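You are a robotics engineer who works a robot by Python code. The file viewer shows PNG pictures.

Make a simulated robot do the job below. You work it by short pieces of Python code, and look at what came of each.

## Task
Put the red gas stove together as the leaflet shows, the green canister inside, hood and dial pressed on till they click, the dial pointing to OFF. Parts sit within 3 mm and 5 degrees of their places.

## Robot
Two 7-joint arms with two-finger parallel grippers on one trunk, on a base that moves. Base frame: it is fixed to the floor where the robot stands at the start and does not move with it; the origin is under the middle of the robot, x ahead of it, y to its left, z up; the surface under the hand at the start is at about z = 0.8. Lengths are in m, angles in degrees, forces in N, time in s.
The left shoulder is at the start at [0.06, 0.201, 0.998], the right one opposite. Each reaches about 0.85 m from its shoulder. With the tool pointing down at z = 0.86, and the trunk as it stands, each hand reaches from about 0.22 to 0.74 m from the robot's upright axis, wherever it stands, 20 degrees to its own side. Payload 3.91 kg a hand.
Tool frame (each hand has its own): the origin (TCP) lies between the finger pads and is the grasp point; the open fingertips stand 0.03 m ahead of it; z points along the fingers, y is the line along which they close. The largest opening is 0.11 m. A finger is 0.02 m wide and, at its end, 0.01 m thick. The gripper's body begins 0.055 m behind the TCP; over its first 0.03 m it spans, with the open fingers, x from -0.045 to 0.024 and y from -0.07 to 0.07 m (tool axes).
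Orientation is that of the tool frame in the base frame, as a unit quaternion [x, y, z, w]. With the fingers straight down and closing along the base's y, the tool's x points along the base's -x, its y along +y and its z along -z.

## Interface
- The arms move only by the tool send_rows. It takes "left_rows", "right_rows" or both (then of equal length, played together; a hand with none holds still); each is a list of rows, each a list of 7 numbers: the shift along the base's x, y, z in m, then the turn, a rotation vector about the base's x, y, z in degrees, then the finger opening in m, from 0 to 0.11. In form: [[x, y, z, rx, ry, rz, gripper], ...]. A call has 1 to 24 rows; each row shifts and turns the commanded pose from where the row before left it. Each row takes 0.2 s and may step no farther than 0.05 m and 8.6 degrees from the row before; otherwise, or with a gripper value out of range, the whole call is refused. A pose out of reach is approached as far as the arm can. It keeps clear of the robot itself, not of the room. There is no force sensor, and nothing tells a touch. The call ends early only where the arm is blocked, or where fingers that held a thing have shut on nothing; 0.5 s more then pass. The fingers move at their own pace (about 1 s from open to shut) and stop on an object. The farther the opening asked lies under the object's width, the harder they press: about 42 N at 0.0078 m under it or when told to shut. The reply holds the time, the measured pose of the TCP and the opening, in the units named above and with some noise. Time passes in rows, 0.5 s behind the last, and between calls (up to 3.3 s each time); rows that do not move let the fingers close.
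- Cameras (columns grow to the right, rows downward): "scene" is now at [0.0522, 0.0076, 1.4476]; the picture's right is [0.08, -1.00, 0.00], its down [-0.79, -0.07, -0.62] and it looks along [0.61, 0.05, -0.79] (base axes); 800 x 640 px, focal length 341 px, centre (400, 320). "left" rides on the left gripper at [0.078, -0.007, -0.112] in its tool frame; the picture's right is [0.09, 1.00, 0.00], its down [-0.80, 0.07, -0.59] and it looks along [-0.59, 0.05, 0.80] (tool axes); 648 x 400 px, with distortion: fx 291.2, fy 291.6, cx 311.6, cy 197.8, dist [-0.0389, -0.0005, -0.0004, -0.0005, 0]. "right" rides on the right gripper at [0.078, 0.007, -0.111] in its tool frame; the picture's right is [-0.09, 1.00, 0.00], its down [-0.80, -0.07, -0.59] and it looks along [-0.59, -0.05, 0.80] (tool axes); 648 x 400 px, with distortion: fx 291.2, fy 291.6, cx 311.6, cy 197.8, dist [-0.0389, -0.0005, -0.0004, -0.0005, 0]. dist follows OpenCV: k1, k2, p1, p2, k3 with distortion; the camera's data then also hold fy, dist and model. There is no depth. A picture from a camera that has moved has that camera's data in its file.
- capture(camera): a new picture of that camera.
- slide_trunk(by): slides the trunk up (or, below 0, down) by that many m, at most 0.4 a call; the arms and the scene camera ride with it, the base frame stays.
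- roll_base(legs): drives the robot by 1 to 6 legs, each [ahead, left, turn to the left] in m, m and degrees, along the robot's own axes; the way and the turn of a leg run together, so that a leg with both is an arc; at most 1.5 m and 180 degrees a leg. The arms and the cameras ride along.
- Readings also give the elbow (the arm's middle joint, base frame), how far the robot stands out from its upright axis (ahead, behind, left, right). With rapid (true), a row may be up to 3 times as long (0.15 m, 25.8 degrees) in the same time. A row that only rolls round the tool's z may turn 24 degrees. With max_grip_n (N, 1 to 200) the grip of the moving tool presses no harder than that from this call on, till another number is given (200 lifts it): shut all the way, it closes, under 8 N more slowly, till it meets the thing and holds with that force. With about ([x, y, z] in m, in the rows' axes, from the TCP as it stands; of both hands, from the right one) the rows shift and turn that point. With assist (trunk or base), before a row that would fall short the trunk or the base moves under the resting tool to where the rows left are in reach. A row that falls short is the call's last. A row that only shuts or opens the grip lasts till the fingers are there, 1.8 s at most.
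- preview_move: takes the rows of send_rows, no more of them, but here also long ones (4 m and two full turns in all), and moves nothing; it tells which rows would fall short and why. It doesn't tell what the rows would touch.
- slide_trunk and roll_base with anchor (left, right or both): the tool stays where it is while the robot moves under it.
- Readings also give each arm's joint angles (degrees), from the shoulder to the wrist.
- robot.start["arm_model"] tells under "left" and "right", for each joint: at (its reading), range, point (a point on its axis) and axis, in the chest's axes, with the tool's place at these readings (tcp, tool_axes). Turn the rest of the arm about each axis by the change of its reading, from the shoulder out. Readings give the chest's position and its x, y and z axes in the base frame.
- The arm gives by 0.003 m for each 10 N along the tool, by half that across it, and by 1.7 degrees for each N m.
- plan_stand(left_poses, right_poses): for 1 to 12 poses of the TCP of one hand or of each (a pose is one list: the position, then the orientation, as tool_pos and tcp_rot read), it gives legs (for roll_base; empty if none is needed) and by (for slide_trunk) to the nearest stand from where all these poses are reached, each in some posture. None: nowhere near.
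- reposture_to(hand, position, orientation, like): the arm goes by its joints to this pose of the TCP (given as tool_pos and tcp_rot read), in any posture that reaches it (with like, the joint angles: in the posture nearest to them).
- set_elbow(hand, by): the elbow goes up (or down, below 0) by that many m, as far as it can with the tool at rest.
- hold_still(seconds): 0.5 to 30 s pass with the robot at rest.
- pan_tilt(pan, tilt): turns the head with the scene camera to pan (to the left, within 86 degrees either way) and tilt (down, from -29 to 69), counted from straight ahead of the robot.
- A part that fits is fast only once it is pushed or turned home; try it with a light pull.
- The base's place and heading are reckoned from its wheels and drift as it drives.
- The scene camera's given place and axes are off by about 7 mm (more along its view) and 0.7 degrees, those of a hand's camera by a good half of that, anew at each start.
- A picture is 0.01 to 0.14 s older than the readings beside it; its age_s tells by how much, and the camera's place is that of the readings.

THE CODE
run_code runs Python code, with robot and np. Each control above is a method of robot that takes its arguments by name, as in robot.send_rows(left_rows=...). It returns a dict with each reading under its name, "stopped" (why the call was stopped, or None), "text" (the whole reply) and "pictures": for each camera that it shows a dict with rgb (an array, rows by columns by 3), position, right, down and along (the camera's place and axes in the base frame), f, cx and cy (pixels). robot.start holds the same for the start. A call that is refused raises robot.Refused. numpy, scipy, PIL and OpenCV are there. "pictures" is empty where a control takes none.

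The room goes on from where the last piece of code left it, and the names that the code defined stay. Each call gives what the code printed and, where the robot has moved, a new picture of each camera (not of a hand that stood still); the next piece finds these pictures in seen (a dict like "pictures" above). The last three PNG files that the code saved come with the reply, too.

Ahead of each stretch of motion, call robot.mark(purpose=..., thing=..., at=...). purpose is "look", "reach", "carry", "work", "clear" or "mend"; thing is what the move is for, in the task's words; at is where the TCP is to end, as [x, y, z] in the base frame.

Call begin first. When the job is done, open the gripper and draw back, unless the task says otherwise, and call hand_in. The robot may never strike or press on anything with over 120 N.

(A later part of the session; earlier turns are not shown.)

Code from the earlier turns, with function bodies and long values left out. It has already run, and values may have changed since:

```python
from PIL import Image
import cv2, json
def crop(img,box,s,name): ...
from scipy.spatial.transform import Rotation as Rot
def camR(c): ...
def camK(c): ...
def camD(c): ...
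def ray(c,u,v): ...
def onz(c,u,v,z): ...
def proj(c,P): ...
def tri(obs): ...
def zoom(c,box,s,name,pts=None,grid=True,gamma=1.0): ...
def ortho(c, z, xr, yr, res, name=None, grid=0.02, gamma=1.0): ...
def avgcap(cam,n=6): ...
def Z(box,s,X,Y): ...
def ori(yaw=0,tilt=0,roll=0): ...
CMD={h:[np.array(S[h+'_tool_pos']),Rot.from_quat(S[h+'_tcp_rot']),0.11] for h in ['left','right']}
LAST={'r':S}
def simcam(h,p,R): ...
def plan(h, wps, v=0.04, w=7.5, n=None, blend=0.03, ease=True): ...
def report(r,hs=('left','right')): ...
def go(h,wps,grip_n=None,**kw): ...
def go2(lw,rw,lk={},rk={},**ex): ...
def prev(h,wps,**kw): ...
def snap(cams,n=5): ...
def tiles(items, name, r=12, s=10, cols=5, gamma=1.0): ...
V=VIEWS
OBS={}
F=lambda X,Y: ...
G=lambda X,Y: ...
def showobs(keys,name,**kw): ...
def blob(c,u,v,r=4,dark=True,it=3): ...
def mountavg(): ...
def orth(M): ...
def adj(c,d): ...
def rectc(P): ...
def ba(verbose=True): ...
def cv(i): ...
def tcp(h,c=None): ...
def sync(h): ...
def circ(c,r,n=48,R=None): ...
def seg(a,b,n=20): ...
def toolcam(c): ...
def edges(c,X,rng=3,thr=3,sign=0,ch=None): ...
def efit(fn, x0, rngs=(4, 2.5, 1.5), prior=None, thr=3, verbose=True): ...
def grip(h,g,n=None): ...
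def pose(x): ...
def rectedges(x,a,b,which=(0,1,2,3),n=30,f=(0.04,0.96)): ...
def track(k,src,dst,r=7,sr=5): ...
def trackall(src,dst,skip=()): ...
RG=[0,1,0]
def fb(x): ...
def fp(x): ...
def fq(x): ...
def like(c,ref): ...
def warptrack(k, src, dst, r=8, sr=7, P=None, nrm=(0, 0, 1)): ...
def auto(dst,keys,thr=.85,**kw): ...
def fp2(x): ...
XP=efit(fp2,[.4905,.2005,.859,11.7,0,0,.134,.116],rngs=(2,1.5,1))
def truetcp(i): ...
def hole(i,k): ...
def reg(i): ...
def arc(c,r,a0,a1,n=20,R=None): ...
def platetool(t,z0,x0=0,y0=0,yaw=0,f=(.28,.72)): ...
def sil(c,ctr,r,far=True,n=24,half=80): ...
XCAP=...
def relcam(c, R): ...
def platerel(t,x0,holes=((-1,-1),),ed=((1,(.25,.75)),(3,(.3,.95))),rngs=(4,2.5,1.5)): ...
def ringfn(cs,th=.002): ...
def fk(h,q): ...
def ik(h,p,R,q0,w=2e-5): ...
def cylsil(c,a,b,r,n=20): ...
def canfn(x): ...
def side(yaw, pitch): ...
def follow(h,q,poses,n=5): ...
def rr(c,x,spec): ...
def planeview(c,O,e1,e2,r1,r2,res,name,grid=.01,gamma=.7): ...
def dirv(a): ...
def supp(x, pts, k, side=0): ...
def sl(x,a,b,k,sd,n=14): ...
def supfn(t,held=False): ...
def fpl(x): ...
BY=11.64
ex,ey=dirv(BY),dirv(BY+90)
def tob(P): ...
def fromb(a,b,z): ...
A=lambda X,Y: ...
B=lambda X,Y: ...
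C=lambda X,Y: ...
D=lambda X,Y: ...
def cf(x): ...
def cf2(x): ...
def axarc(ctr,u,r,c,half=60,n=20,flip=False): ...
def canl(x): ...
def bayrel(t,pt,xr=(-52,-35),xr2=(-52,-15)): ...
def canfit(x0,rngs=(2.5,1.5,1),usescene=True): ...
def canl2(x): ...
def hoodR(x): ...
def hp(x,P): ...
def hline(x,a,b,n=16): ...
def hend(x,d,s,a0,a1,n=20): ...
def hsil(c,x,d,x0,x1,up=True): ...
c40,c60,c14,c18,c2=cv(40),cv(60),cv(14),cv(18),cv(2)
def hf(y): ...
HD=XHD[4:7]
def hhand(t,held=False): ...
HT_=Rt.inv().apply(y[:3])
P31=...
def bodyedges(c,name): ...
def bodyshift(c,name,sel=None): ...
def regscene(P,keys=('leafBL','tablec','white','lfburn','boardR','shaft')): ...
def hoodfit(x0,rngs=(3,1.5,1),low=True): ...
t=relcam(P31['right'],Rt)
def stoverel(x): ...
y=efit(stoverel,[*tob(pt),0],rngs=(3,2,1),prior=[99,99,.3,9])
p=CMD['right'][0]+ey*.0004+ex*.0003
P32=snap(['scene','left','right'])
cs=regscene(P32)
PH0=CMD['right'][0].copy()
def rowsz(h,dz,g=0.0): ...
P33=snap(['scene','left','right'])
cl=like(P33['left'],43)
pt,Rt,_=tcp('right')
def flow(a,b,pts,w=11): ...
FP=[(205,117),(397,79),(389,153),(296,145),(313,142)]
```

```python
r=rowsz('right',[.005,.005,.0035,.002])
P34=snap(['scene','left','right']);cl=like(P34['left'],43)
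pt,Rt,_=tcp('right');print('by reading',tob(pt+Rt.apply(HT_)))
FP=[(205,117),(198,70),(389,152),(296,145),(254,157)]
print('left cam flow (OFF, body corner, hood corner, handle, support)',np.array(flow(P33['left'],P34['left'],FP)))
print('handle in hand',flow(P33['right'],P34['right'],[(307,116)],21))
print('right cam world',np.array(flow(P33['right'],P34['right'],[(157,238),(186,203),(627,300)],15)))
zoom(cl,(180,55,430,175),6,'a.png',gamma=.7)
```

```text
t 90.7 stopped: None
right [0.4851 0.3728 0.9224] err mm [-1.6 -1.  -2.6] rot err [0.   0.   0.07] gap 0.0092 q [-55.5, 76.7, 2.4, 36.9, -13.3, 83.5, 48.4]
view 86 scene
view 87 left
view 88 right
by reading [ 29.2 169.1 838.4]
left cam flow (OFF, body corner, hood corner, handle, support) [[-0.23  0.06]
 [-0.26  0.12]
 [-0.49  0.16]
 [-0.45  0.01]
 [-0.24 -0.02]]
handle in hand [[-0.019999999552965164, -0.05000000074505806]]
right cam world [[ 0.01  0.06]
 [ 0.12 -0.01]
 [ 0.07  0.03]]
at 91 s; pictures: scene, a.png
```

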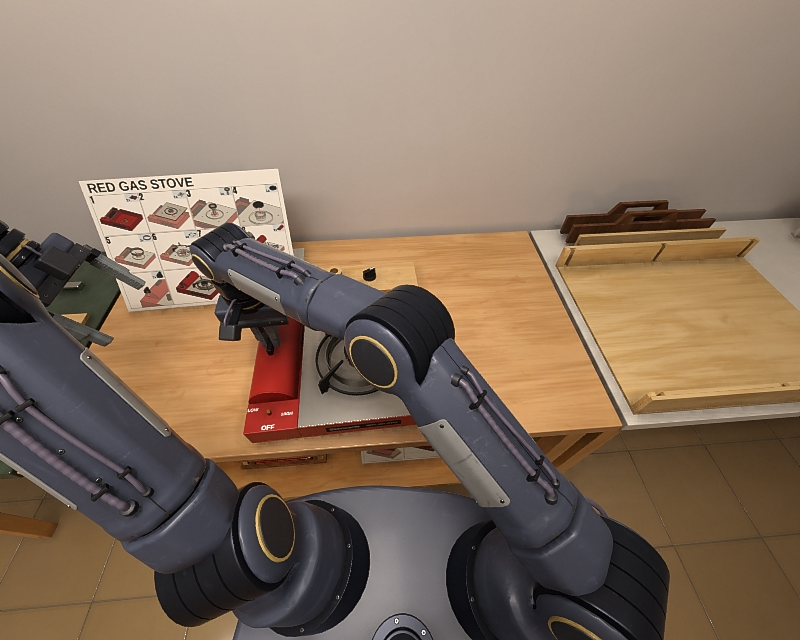

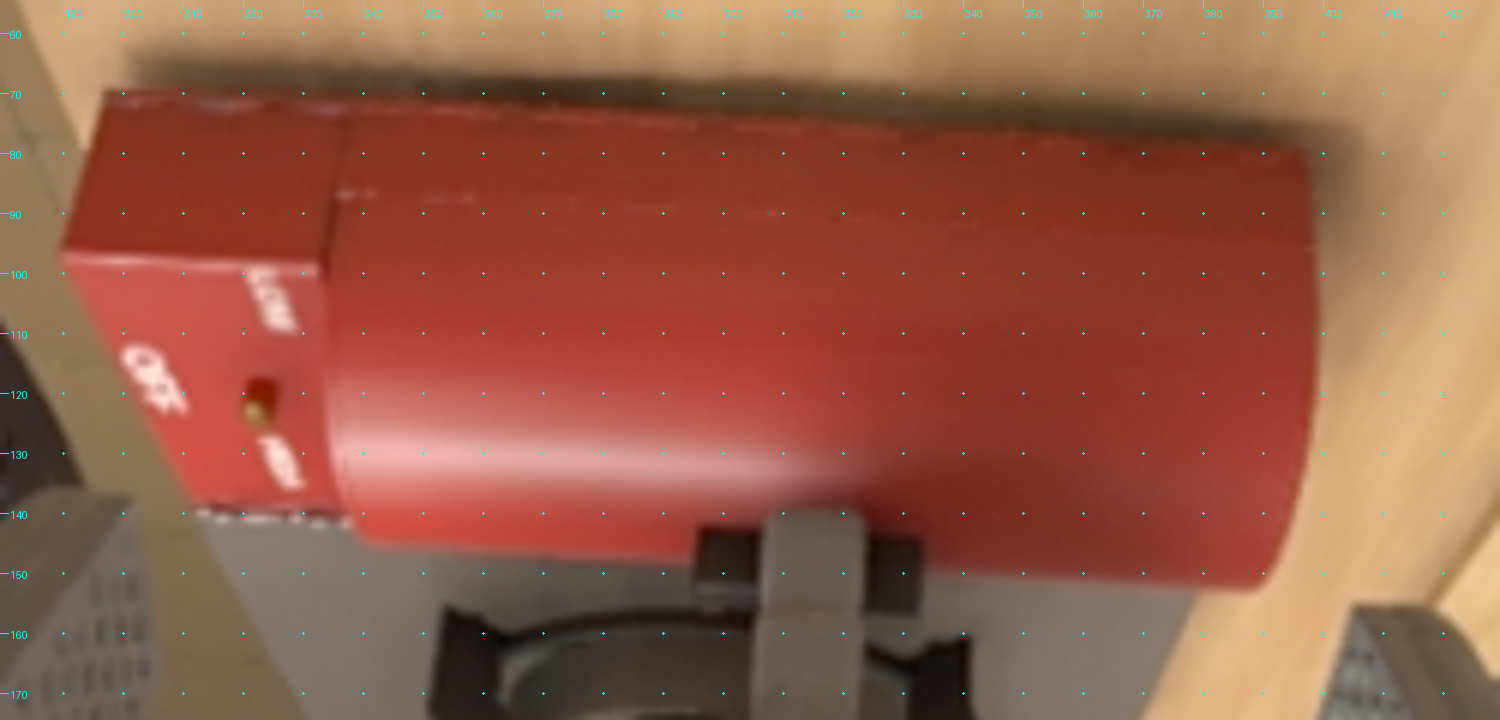

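```python
robot.mark(purpose='clear',thing='hood',at=[0.45,-0.05,1.1])
r=grip('right',0.03)
P35=snap(['scene','left','right'])
print('left cam flow',np.array(flow(P34['left'],P35['left'],FP)))
print('handle in hand',flow(P34['right'],P35['right'],[(307,116)],21))
print('right cam world',np.array(flow(P34['right'],P35['right'],[(157,238),(186,203),(627,300)],15)))
c27=cv(27);tt=relcam(V[27],tcp('left',V[27])[1]);c27=dict(tt);c27['position']=tt['position']+XCAP[:3]-np.array([.0043,.0003,-.0215])
zoom(c27,(405,60,535,170),9,'a.png',gamma=.5);zoom(V[57],(510,175,625,275),9,'b.png',gamma=.8);zoom(V[14],(255,185,310,240),14,'c.png',gamma=.5)
```

```text
t 91.5 stopped: None
right [0.4846 0.373  0.9262] err mm [-2.1 -0.8  1.2] rot err [-0.01  0.11  0.07] gap 0.0304 q [-55.6, 76.7, 2.4, 36.4, -13.2, 84.1, 48.4]
view 89 scene
view 90 left
view 91 right
left cam flow [[ 0.14 -0.03]
 [ 0.14 -0.18]
 [ 0.22  0.66]
 [ 0.04  0.71]
 [ 0.04 -0.08]]
handle in hand [[-0.46000000834465027, -0.25999999046325684]]
right cam world [[ 2.67 -3.1 ]
 [ 1.69 -1.91]
 [-3.39 -2.09]]
at 92 s; pictures: scene, right, a.png, b.png, c.png
```

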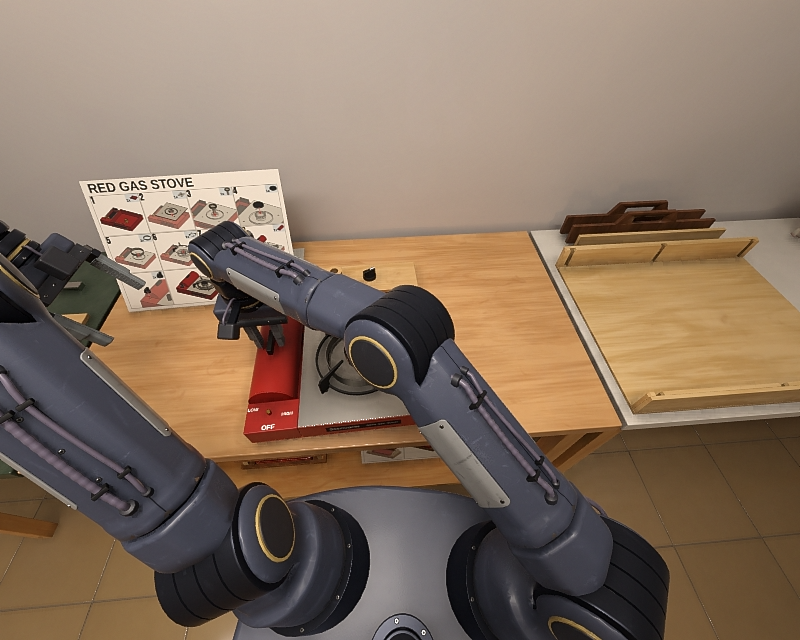

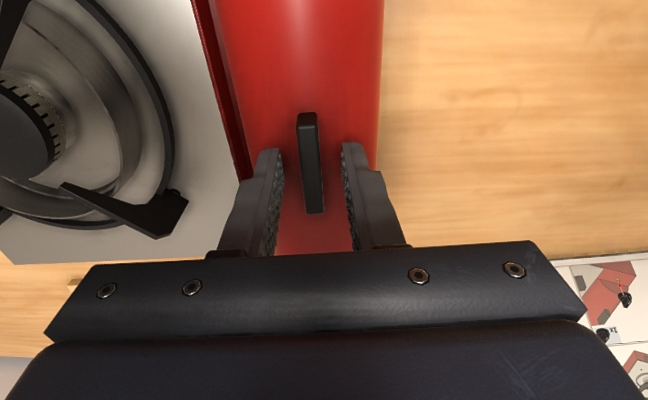

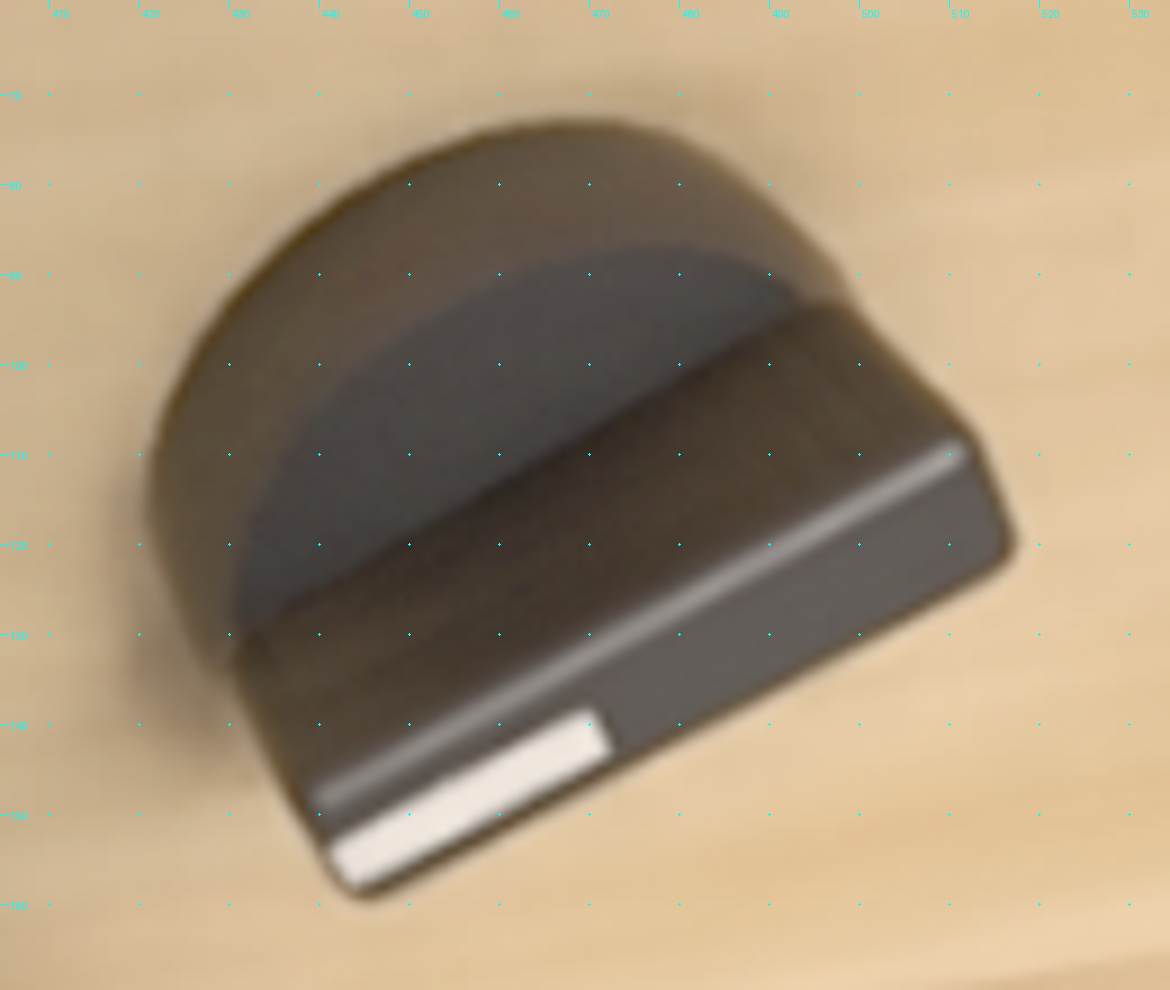

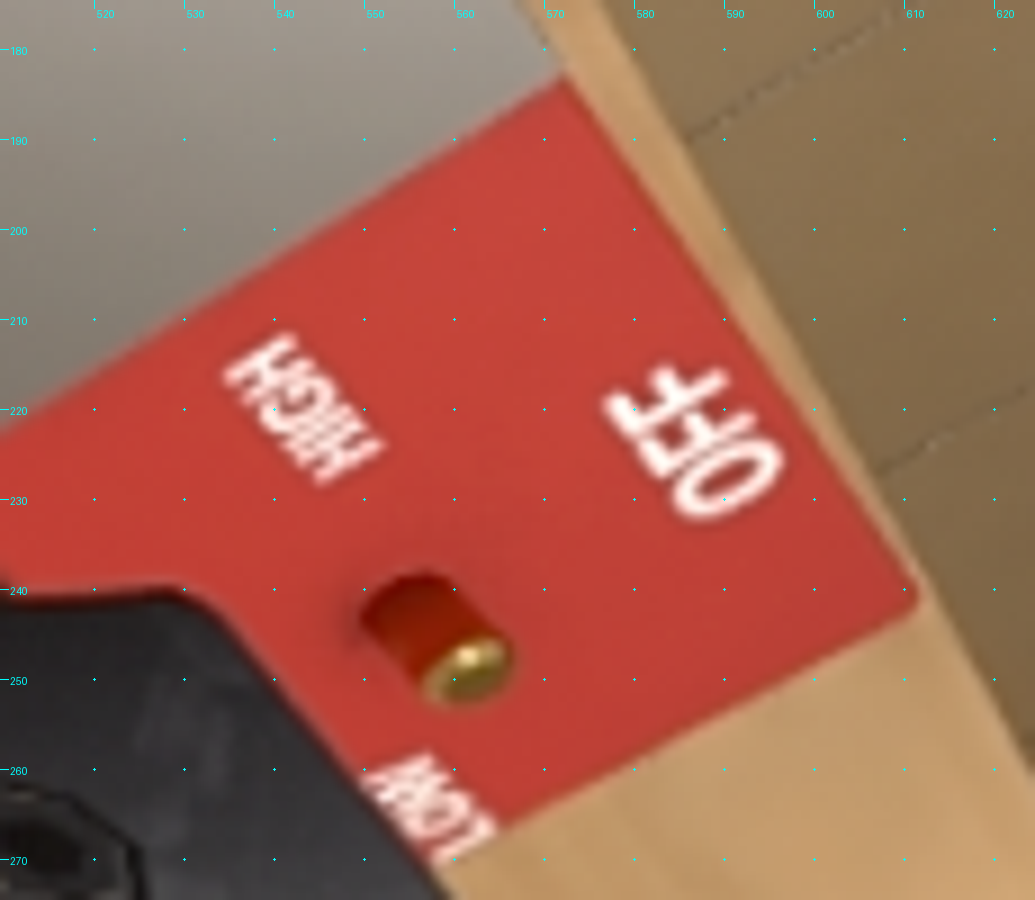

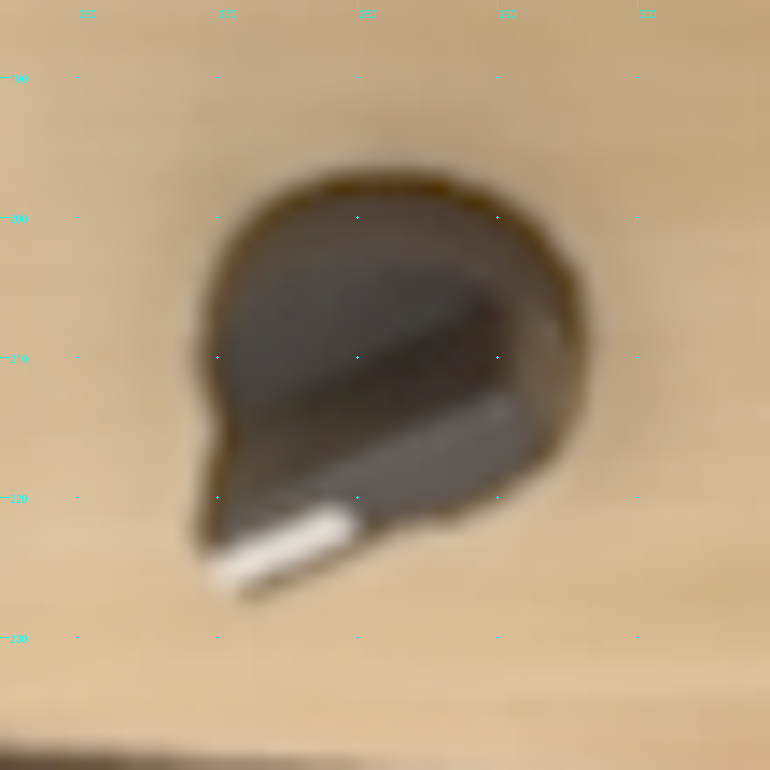

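```python
ims=[]
for P in(P32,P33,P34,P35):
    im=Image.fromarray((255*(P['left']['rgb']/255.)**.6).astype(np.uint8)).crop((220,72,410,108)).resize((190*8,36*8),Image.BICUBIC);ims.append(np.array(im))
Image.fromarray(np.vstack(ims)).save('a.png')
for P in(P32,P33,P34,P35):
    c=like(P['left'],43);x=np.r_[fromb(29,169.3,836.5),BY,0,0];o=[]
    for X,chn in[(hsil(c,x,HD,-.1,-.05),[1,-1,0]),(hsil(c,x,HD,.04,.085),[1,-1,0]),(seg(fromb(-130,212.4,812),fromb(130,212.4,812),30),[1,-1,0])]:
        q,n,ok=edges(c,X,3,2,0,chn);o.append(np.mean((q-proj(c,X))[ok,1]))
    t=relcam(P['right'],tcp('right',P['right'])[1]);u=[]
    for v in(20,60):
        row=P['right']['rgb'][v-3:v+4].astype(float).mean(0)[:,1];g=np.diff(row[370:400]);u.append(370.5+(np.clip(g-g.max()*.3,0,None)*np.arange(29)).sum()/np.clip(g-g.max()*.3,0,None).sum())
    col=P['right']['rgb'][:,311:317].astype(float).mean(1)[:,0];g=np.clip(np.diff(col[205:225]),0,None)**2;g2=np.clip(-np.diff(P['right']['rgb'][:,304:310].astype(float).mean(1)[105:120,0]),0,None)**2
    print(np.round(o,2),np.round(u,2),205.5+(g*np.arange(19)).sum()/g.sum(),105.5+(g2*np.arange(14)).sum()/g2.sum())
zoom(P35['left'],(180,55,430,175),6,'b.png',gamma=.7)
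```

```text
[ 2.26  2.22 -0.92] [384.72 382.74] 215.41157257581204 111.94894306070776
[ 1.86  1.54 -0.92] [384.63 382.73] 215.4017770134709 111.99427805310158
[ 1.92  1.63 -0.93] [384.59 382.73] 215.42283571077226 111.99039532293986
[ 2.55  2.27 -1.  ] [382.95 381.09] 213.66235390890085 111.7574965382228
at 92 s; pictures: a.png, b.png
```

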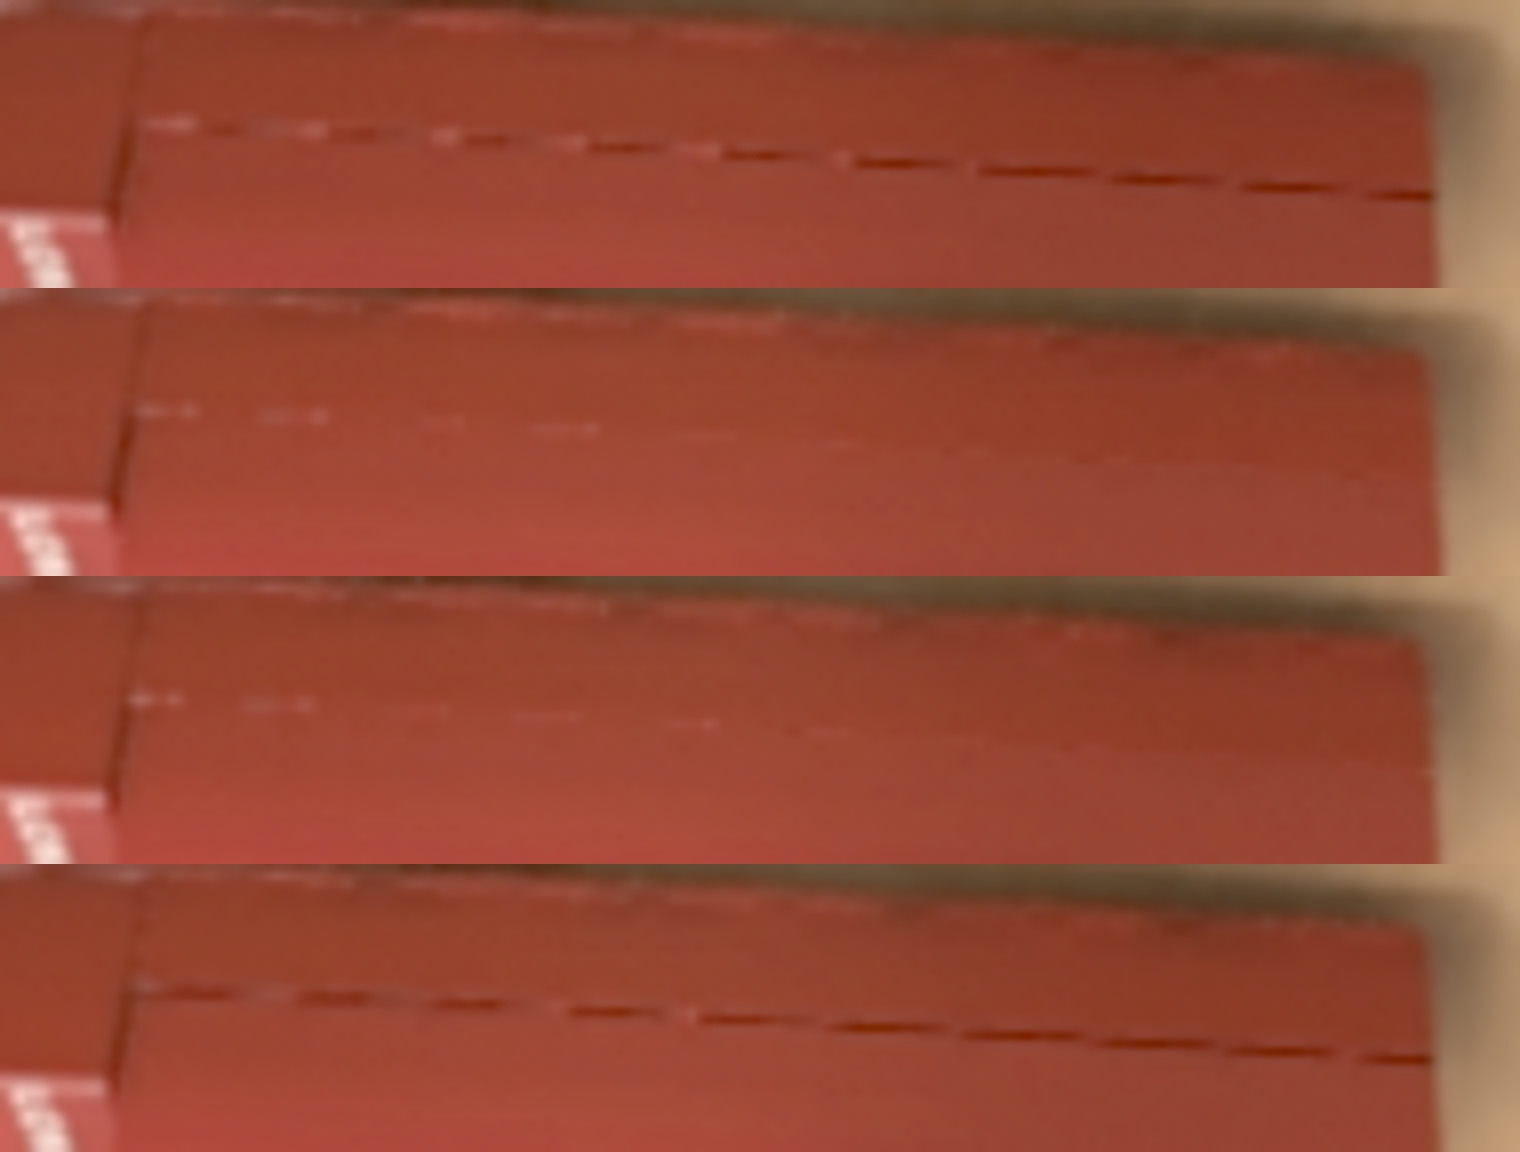

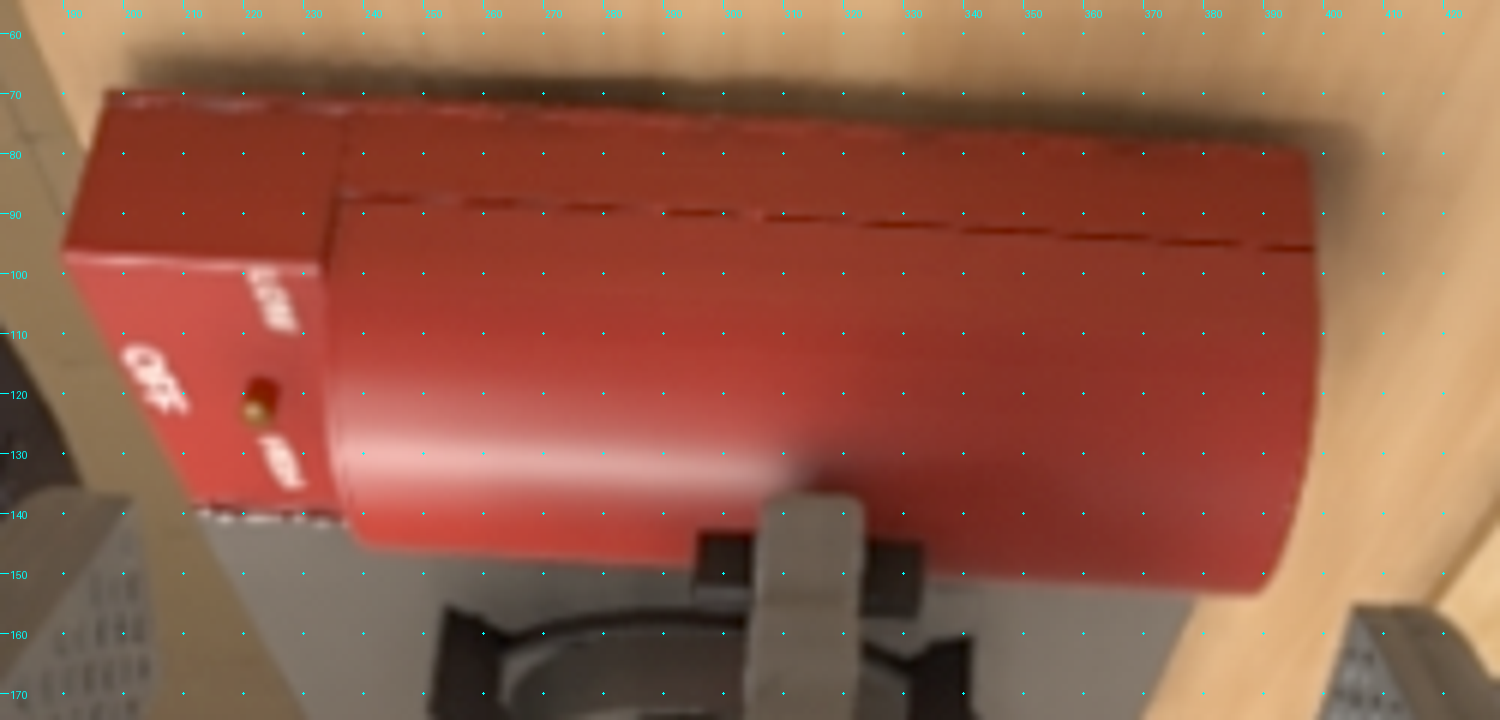

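```python
SP=[(620,425),(128,311),(100,187),(566,252),(652,396),(268,427),(417,288)]
for n,P in(('hover',P31),('touch',P32),('press',P33),('pull',P34),('open',P35)):
    rd=P['scene']['read'];print(n,rd['time'],rd['chest position'],rd['chest axes'],rd['right_elbow'],rd['left_tool_pos'],tcp('right',P['right'])[2])
    print('   scene',np.array(flow(P31['scene'],P['scene'],SP,15)).round(2).tolist())
    print('   left',np.array(flow(P31['left'],P['left'],[(498,103),(452,113),(205,117),(198,70),(600,118),(254,157)],15)).round(2).tolist())
```

```text
hover 87.1 [0.0825, 0.0764, 0.9982] [[1.0, 0.0027, -0.0017], [-0.0027, 1.0, -0.0022], [0.0017, 0.0022, 1.0]] [0.3249, 0.1011, 1.1674] [0.4406, 0.5812, 1.0489] [0.4851 0.3718 0.9629]
   scene [[0.0, 0.0], [0.0, 0.0], [0.0, 0.0], [0.0, 0.0], [0.0, 0.0], [0.0, 0.0], [0.0, 0.0]]
   left [[0.0, 0.0], [0.0, 0.0], [0.0, 0.0], [0.0, 0.0], [0.0, 0.0], [0.0, 0.0]]
touch 88.8 [0.0823, 0.0763, 0.9983] [[1.0, 0.0027, -0.0015], [-0.0027, 1.0, -0.002], [0.0015, 0.002, 1.0]] [0.3273, 0.1032, 1.1616] [0.4405, 0.5812, 1.0491] [0.4833 0.3736 0.9231]
   scene [[-0.17, -0.09], [0.07, 0.04], [0.09, 0.13], [-0.09, 0.0], [-0.15, -0.03], [-0.02, -0.05], [-0.19, -0.59]]
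   left [[0.05, -0.05], [0.1, 0.01], [0.09, -0.03], [-0.01, -0.27], [-0.01, -0.02], [-346.68, -11.9]]
press 89.7 [0.0837, 0.076, 0.999] [[1.0, 0.0026, -0.001], [-0.0026, 1.0, -0.0015], [0.001, 0.0015, 1.0]] [0.3299, 0.1032, 1.1611] [0.4393, 0.5793, 1.0496] [0.486  0.3729 0.9223]
   scene [[-0.42, -0.24], [0.19, 0.13], [0.23, 0.32], [-0.41, 0.02], [-0.56, -0.24], [-0.12, -0.18], [-0.36, 0.11]]
   left [[0.28, -0.06], [-0.07, -0.16], [0.09, -0.01], [0.09, 0.08], [0.41, -0.18], [-323.64, -11.19]]
pull 90.7 [0.0852, 0.0777, 0.9985] [[1.0, 0.0027, -0.0022], [-0.0027, 1.0, -0.0024], [0.0022, 0.0024, 1.0]] [0.3298, 0.1005, 1.1661] [0.4389, 0.5797, 1.0504] [0.4859 0.3729 0.9223]
   scene [[0.28, 0.14], [-0.29, -0.15], [-0.37, -0.22], [0.11, -0.01], [0.34, 0.13], [-0.04, 0.17], [0.43, -1.09]]
   left [[-0.27, 0.16], [-0.35, -0.02], [-0.16, 0.03], [-0.13, 0.08], [-0.41, 0.15], [-326.75, -11.32]]
open 91.5 [0.0847, 0.0774, 0.9988] [[1.0, 0.0027, -0.0017], [-0.0027, 1.0, -0.0021], [0.0017, 0.0021, 1.0]] [0.3272, 0.1008, 1.1644] [0.4385, 0.5795, 1.0505] [0.4836 0.3731 0.9262]
   scene [[-0.08, -0.06], [-0.02, 0.02], [0.01, 0.04], [-0.03, -0.01], [-0.06, -0.01], [-0.02, -0.01], [-0.01, -0.87]]
   left [[-0.07, 0.05], [-0.18, -0.06], [-0.02, -0.01], [0.0, -0.08], [-0.11, 0.07], [-330.49, -11.4]]
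at 92 s; pictures: none, as the robot has not moved
```

```python
def hoodstate(P):
    c=like(P['left'],43);x=np.r_[fromb(29,169.3,836.5),BY,0,0];o=[]
    for X,chn in[(hsil(c,x,HD,-.1,-.05),[1,-1,0]),(hsil(c,x,HD,.04,.085),[1,-1,0]),(seg(fromb(-130,212.4,812),fromb(130,212.4,812),30),[1,-1,0])]:
        q,n,ok=edges(c,X,6,2,0,chn);o.append(np.mean((q-proj(c,X))[ok,1]))
    f=np.array(flow(P35['scene'],P['scene'],SP[:5],15));rd=P['scene']['read']
    print('hood front/rear/body px',np.round(o,2),'flex(+pull)',round((f[0,0]+f[4,0]+f[3,0]-f[1,0]-f[2,0])/5,3),'chest',rd['chest axes'][2],'z',rd['right_tool_pos'][2],'cmd',CMD['right'][0][2].round(4))
for P in(P32,P33,P34,P35):hoodstate(P)
robot.mark(purpose='work',thing='hood',at=CMD['right'][0].round(4).tolist())
grip('right',0.0)
P36=snap(['scene','left']);hoodstate(P36)
rowsz('right',[.001,.001])
P37=snap(['scene','left']);hoodstate(P37)
zoom(P37['left'],(180,55,430,175),6,'a.png',gamma=.7)
```

```text
hood front/rear/body px [ 2.26  2.22 -0.92] flex(+pull) -0.088 chest [0.0015, 0.002, 1.0] z 0.9237 cmd 0.925
hood front/rear/body px [ 1.86  1.54 -0.92] flex(+pull) -0.342 chest [0.001, 0.0015, 1.0] z 0.9224 cmd 0.925
hood front/rear/body px [ 1.92  1.63 -0.93] flex(+pull) 0.3 chest [0.0022, 0.0024, 1.0] z 0.9224 cmd 0.925
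hood front/rear/body px [ 2.55  2.27 -1.  ] flex(+pull) 0.0 chest [0.0017, 0.0021, 1.0] z 0.9262 cmd 0.925
t 92.3 stopped: None
right [0.4849 0.3731 0.9264] err mm [-1.8 -0.7  1.4] rot err [-0.03  0.34  0.07] gap 0.0093 q [-55.6, 76.8, 2.5, 36.1, -13.2, 84.3, 48.3]
view 92 scene
view 93 left
hood front/rear/body px [ 2.52  2.22 -0.98] flex(+pull) 0.02 chest [0.0017, 0.0021, 1.0] z 0.9264 cmd 0.925
t 93.1 stopped: None
right [0.4832 0.3733 0.9282] err mm [-3.5 -0.5  1.2] rot err [-0.02  0.23 -0.05] gap 0.0093 q [-55.6, 76.5, 2.5, 36.4, -13.2, 84.3, 48.4]
view 94 scene
view 95 left
hood front/rear/body px [ 3.84  3.7  -0.91] flex(+pull) 0.08 chest [0.0018, 0.0022, 1.0] z 0.9282 cmd 0.927
at 93 s; pictures: scene, right, a.png
```

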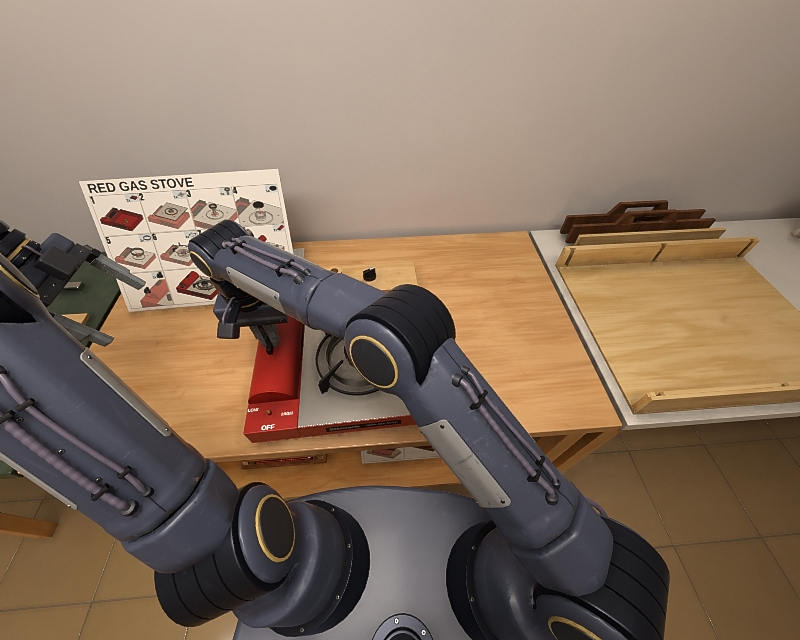

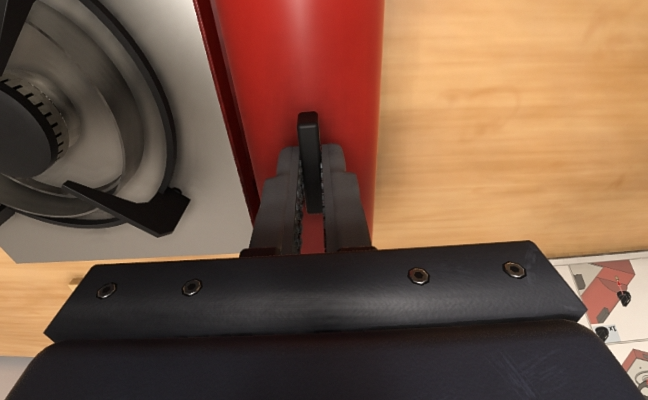

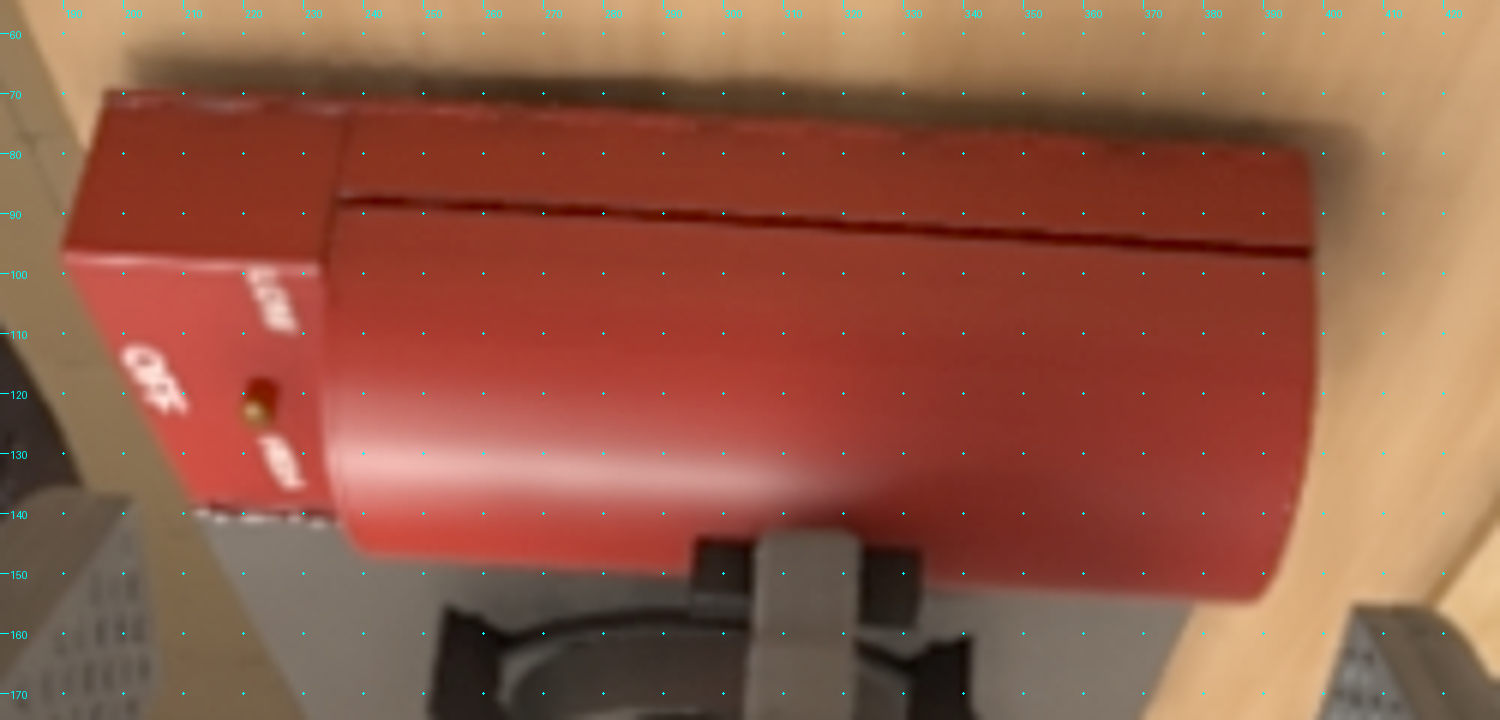

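```python
robot.mark(purpose='mend',thing='hood',at=[0.487,0.374,0.924])
p=CMD['right'][0].copy()+ex*.0006;p[2]=.925
go('right',[(p+[0,0,.036],None)],v=.014)
P38=snap(['scene','left']);cs=regscene(P38);cl=like(P38['left'],43);zh=hoodfit([29,169.3,873,0,0]);hoodstate(P38)
if abs(zh[0]-29)<1.3 and abs(zh[1]-169.2)<1.3:
    go('right',[(p,None)],v=.011)
    P39=snap(['scene','left']);hoodstate(P39)
    if LAST['r']['right_tool_pos'][2]<.9295:
        robot.mark(purpose='work',thing='hood',at=[0.487,0.374,0.924])
        rowsz('right',[-.004,-.004,-.004,-.002,0])
        P40=snap(['scene','left']);hoodstate(P40)
        zoom(P40['left'],(180,55,430,175),6,'a.png',gamma=.7)
```

```text
t 94.3 stopped: None
right [0.4841 0.374  0.963 ] err mm [-3.2  0.1  2. ] rot err [-0.15  0.33  0.07] gap 0.0093 q [-56.4, 76.4, 2.5, 30.4, -13.0, 90.5, 47.7]
view 96 scene
view 97 left
leafBL 1.0 [-0.25  0.5 ]; tablec 1.0 [-0.25  0.25]; white 1.0 [-0.25  0.25]; <- 96
reg 96 [ 0.2 -0.2 -0.2] [-0.04 -0.02 -0.02] {'leafBL': 0.4, 'white': 0.5, 'tablec': 0.2}
fit [ 28.7774 169.5914 875.2501   0.1269   0.1625] med [(20, 0.23), (19, 0.72), (3, 1.02), (7, 0.63), (14, 0.06), (19, 0.18), (39, 0.24), (16, 0.15), (16, 0.24)]
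numpy/_core/fromnumeric.py:3860: RuntimeWarning: Mean of empty slice.
  return _methods._mean(a, axis=axis, dtype=dtype,
numpy/_core/_methods.py:144: RuntimeWarning: invalid value encountered in scalar divide
  ret = ret.dtype.type(ret / rcount)
hood front/rear/body px [  nan   nan -0.93] flex(+pull) 0.044 chest [0.0017, 0.0022, 1.0] z 0.963 cmd 0.961
t 95.8 stopped: None
right [0.4854 0.3731 0.9257] err mm [-1.9 -0.8  0.7] rot err [-0.15  0.33  0.07] gap 0.0093 q [-55.6, 77.1, 2.3, 35.5, -13.0, 84.7, 48.2]
view 98 scene
view 99 left
hood front/rear/body px [ 3.    2.65 -0.97] flex(+pull) 0.034 chest [0.0017, 0.0022, 1.0] z 0.9257 cmd 0.925
t 96.9 stopped: None
right [0.484  0.3727 0.9243] err mm [-3.3 -1.2 13.3] rot err [ 0.08  0.35 -0.05] gap 0.0093 q [-55.5, 77.1, 2.3, 35.9, -13.0, 84.1, 48.2]
view 100 scene
view 101 left
hood front/rear/body px [ 1.9   1.63 -0.95] flex(+pull) -0.492 chest [0.0006, 0.0012, 1.0] z 0.9243 cmd 0.911
at 97 s; pictures: scene, right, a.png
```

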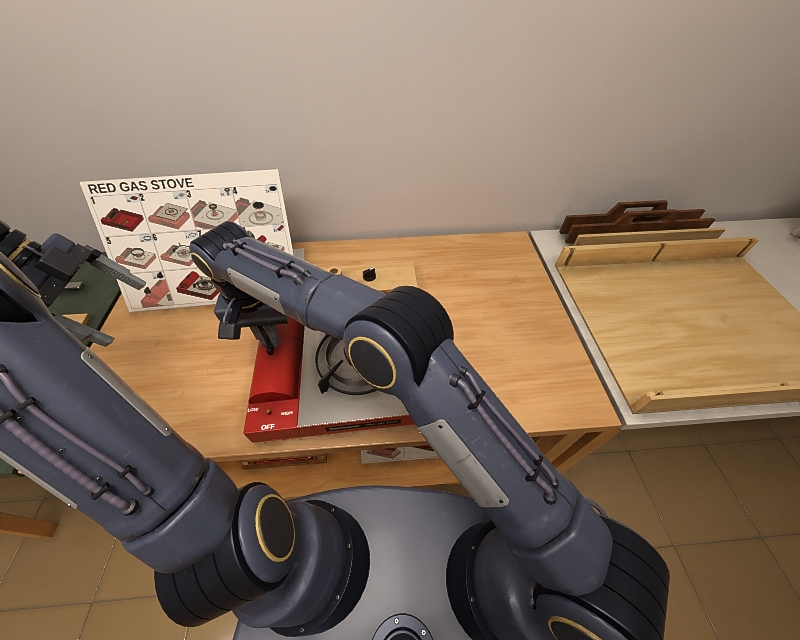

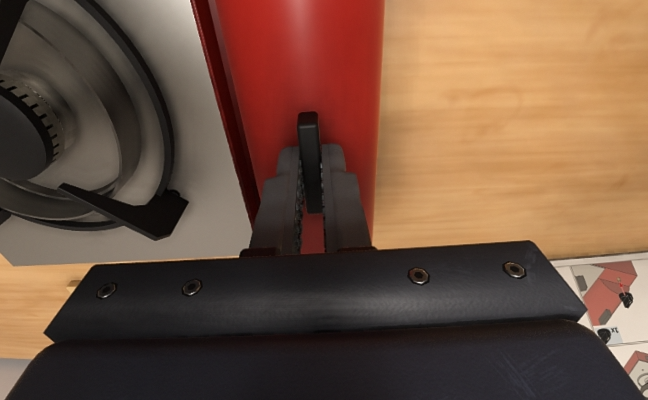

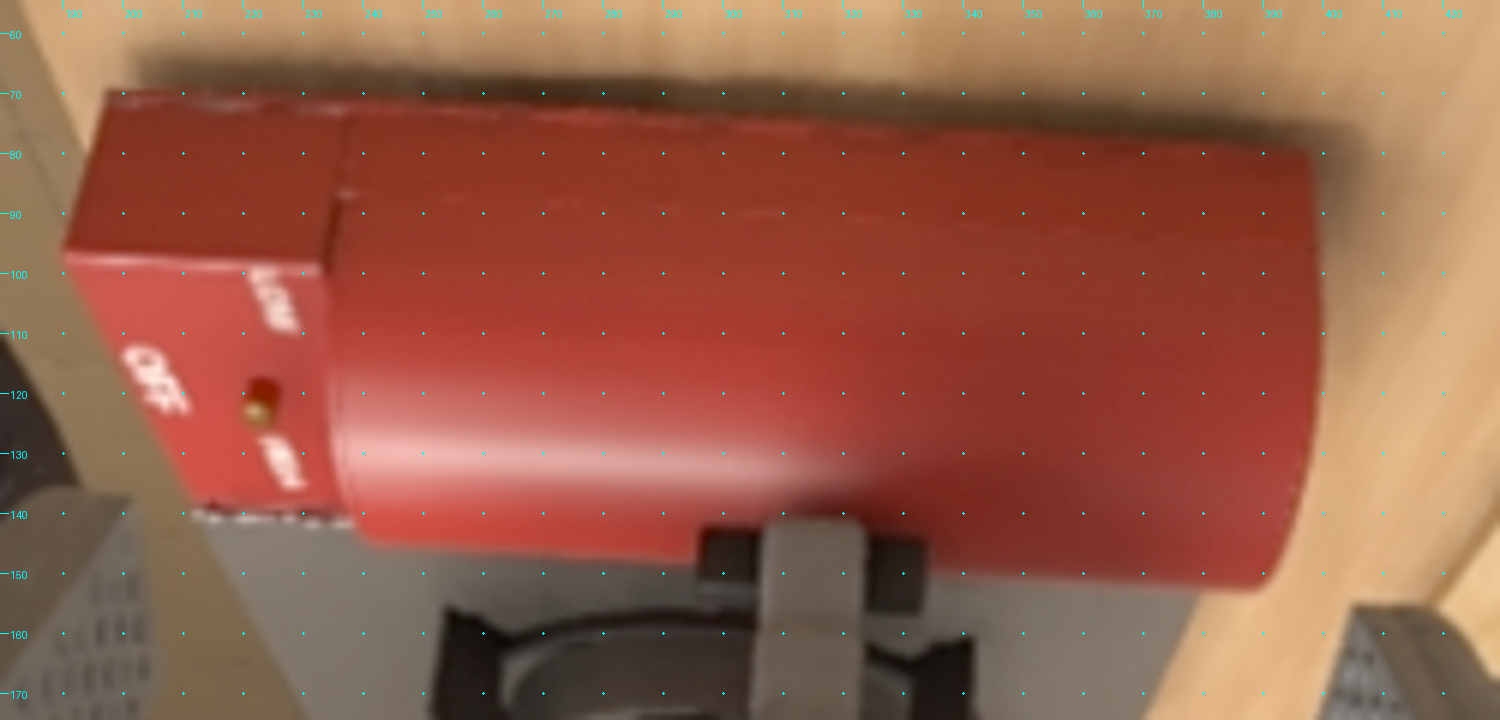

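```python
rowsz('right',[.003,.003,.0025,.0015,.001])
P41=snap(['scene','left']);hoodstate(P41)
```

```text
t 98.0 stopped: None
right [0.484  0.3727 0.9243] err mm [-3.3 -1.2  2.3] rot err [ 0.08  0.35 -0.05] gap 0.0093 q [-55.6, 76.8, 2.2, 36.3, -13.0, 84.0, 48.3]
view 102 scene
view 103 left
hood front/rear/body px [ 1.78  1.54 -0.93] flex(+pull) -0.082 chest [0.0014, 0.0018, 1.0] z 0.9243 cmd 0.922
at 98 s; pictures: scene
```

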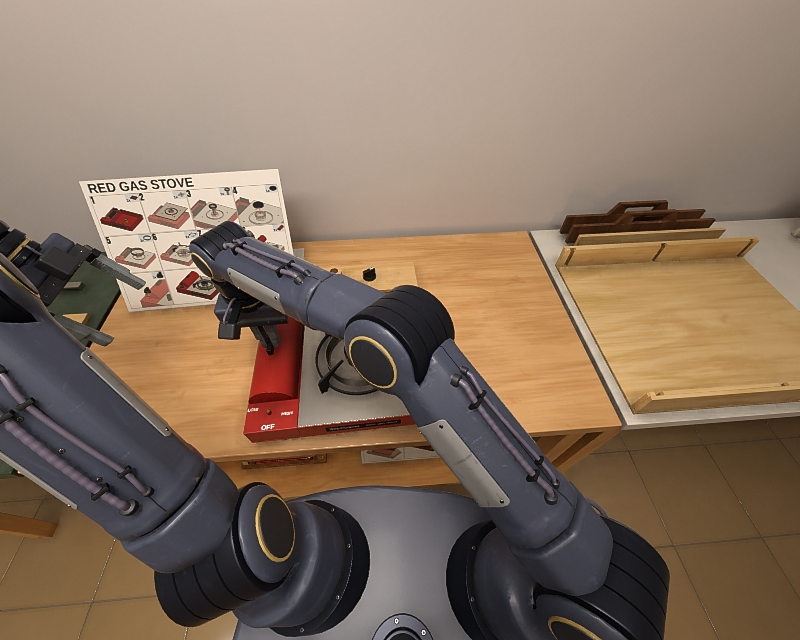

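```python
rowsz('right',[.0016,.001])
P42=snap(['scene','left']);hoodstate(P42)
```

```text
t 98.5 stopped: None
right [0.484  0.3727 0.9243] err mm [-3.3 -1.2 -0.3] rot err [ 0.08  0.35 -0.05] gap 0.0093 q [-55.6, 76.7, 2.2, 36.5, -13.0, 83.9, 48.3]
view 104 scene
view 105 left
hood front/rear/body px [ 1.8   1.58 -0.89] flex(+pull) 0.028 chest [0.0016, 0.0021, 1.0] z 0.9243 cmd 0.9246
at 99 s; pictures: scene
```

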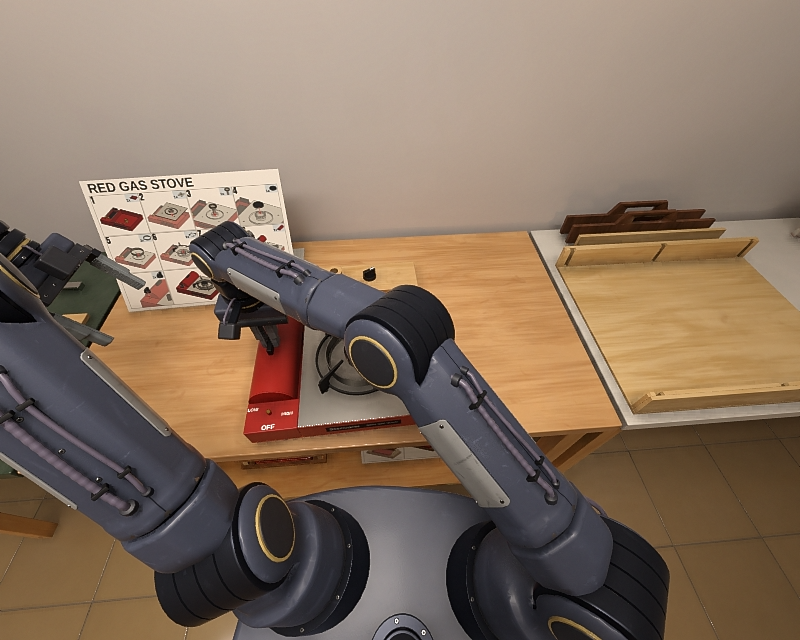

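```python
rowsz('right',[.0013])
P43=snap(['scene','left']);hoodstate(P43)
rowsz('right',[-.002])
robot.mark(purpose='clear',thing='hood',at=[0.45,-0.05,1.1])
grip('right',0.03)
P44=snap(['scene','left']);hoodstate(P44)
zoom(P44['left'],(180,55,430,175),6,'a.png',gamma=.7)
def dialfn(cams,base=True):
    def fn(y):
        x=np.r_[y[:4],0,0];hl,hw,ht,r=y[4:8];o=[]
        for c in cams:
            s=-np.sign((c['position']-y[:3])@dirv(y[3]+90))
            o+=[(c,sil(c,y[:3],r,False,half=75),0,[1,0,0]),(c,hline(x,(.004,s*hw,ht),(.014,s*hw,ht),8),0,[1,0,0]),(c,hline(x,(hl,-s*hw,ht-.008),(hl,-s*hw,ht-.002),5),0,[1,0,0])]
            if c is c27:o+=[(c,hline(x,(-.014,s*hw,ht),(0,s*hw,ht),8),0,[1,0,0]),(c,hline(x,(-hl,-.0025,ht),(-hl,.0025,ht),5),0,[1,0,0])]
        return o
    return fn
c19=cv(19)
A=lambda X,Y:(c27,*Z((405,60),9,X,Y));B=lambda X,Y:(c19,*Z((15,90),7,X,Y));C=lambda X,Y:(c14,*Z((255,185),14,X,Y))
wi=tri([A(603,728),B(1030,408),C(352,517)]);wo=tri([A(338,870),B(925,477),C(212,580)]);be=tri([A(997,490),B(1182,308),C(530,425)]);print(wi,wo,be,np.degrees(np.arctan2(*(wo[0]-be[0])[[1,0]])))
m=(wo[0]+be[0])/2
XD=efit(dialfn([c27,c19,c14]),[m[0],m[1],.809,np.degrees(np.arctan2(*(wo[0]-be[0])[[1,0]])),.017,.004,m[2]-.809,.018],rngs=(3,2,1.2))
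```

```text
t 98.9 stopped: None
right [0.484  0.3727 0.9243] err mm [-3.3 -1.2 -1.6] rot err [ 0.07  0.47 -0.05] gap 0.0093 q [-55.6, 76.7, 2.2, 36.5, -13.0, 83.9, 48.3]
view 106 scene
view 107 left
hood front/rear/body px [ 1.8   1.57 -0.9 ] flex(+pull) 0.112 chest [0.0018, 0.0022, 1.0] z 0.9243 cmd 0.9259
t 99.4 stopped: None
right [0.484  0.3727 0.9243] err mm [-3.3 -1.2  0.4] rot err [-0.03  0.34 -0.05] gap 0.0093 q [-55.6, 76.7, 2.2, 36.5, -13.0, 83.9, 48.3]
t 100.6 stopped: None
right [0.4855 0.373  0.925 ] err mm [-1.8 -0.9  1.1] rot err [-0.03  0.34 -0.05] gap 0.0302 q [-55.6, 77.0, 2.2, 35.8, -12.9, 84.4, 48.2]
view 108 scene
view 109 left
hood front/rear/body px [ 1.92  1.73 -0.9 ] flex(+pull) 0.022 chest [0.0017, 0.0022, 1.0] z 0.925 cmd 0.9239
(array([0.7753, 0.2216, 0.8354]), [[-0.2, -0.7], [-0.2, 0.2], [0.1, 0.1]]) (array([0.7838, 0.2104, 0.8359]), [[-0.7, 0.3], [-0.6, -0.1], [0.5, -0.1]]) (array([0.7634, 0.2362, 0.8345]), [[-0.7, -0.4], [-0.5, -0.0], [0.4, 0.2]]) -51.74050315474686
fit [  0.7738   0.2236   0.8094 -58.1469   0.0169   0.0028   0.0259   0.0177] med [(24, 0.17), (8, 0.44), (5, 0.21), (5, 0.48), (4, 1.35), (24, 0.38), (6, 0.27), (5, 0.14), (24, 0.22), (7, 0.17), (5, 0.07)]
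at 101 s; pictures: scene, right, a.png
```

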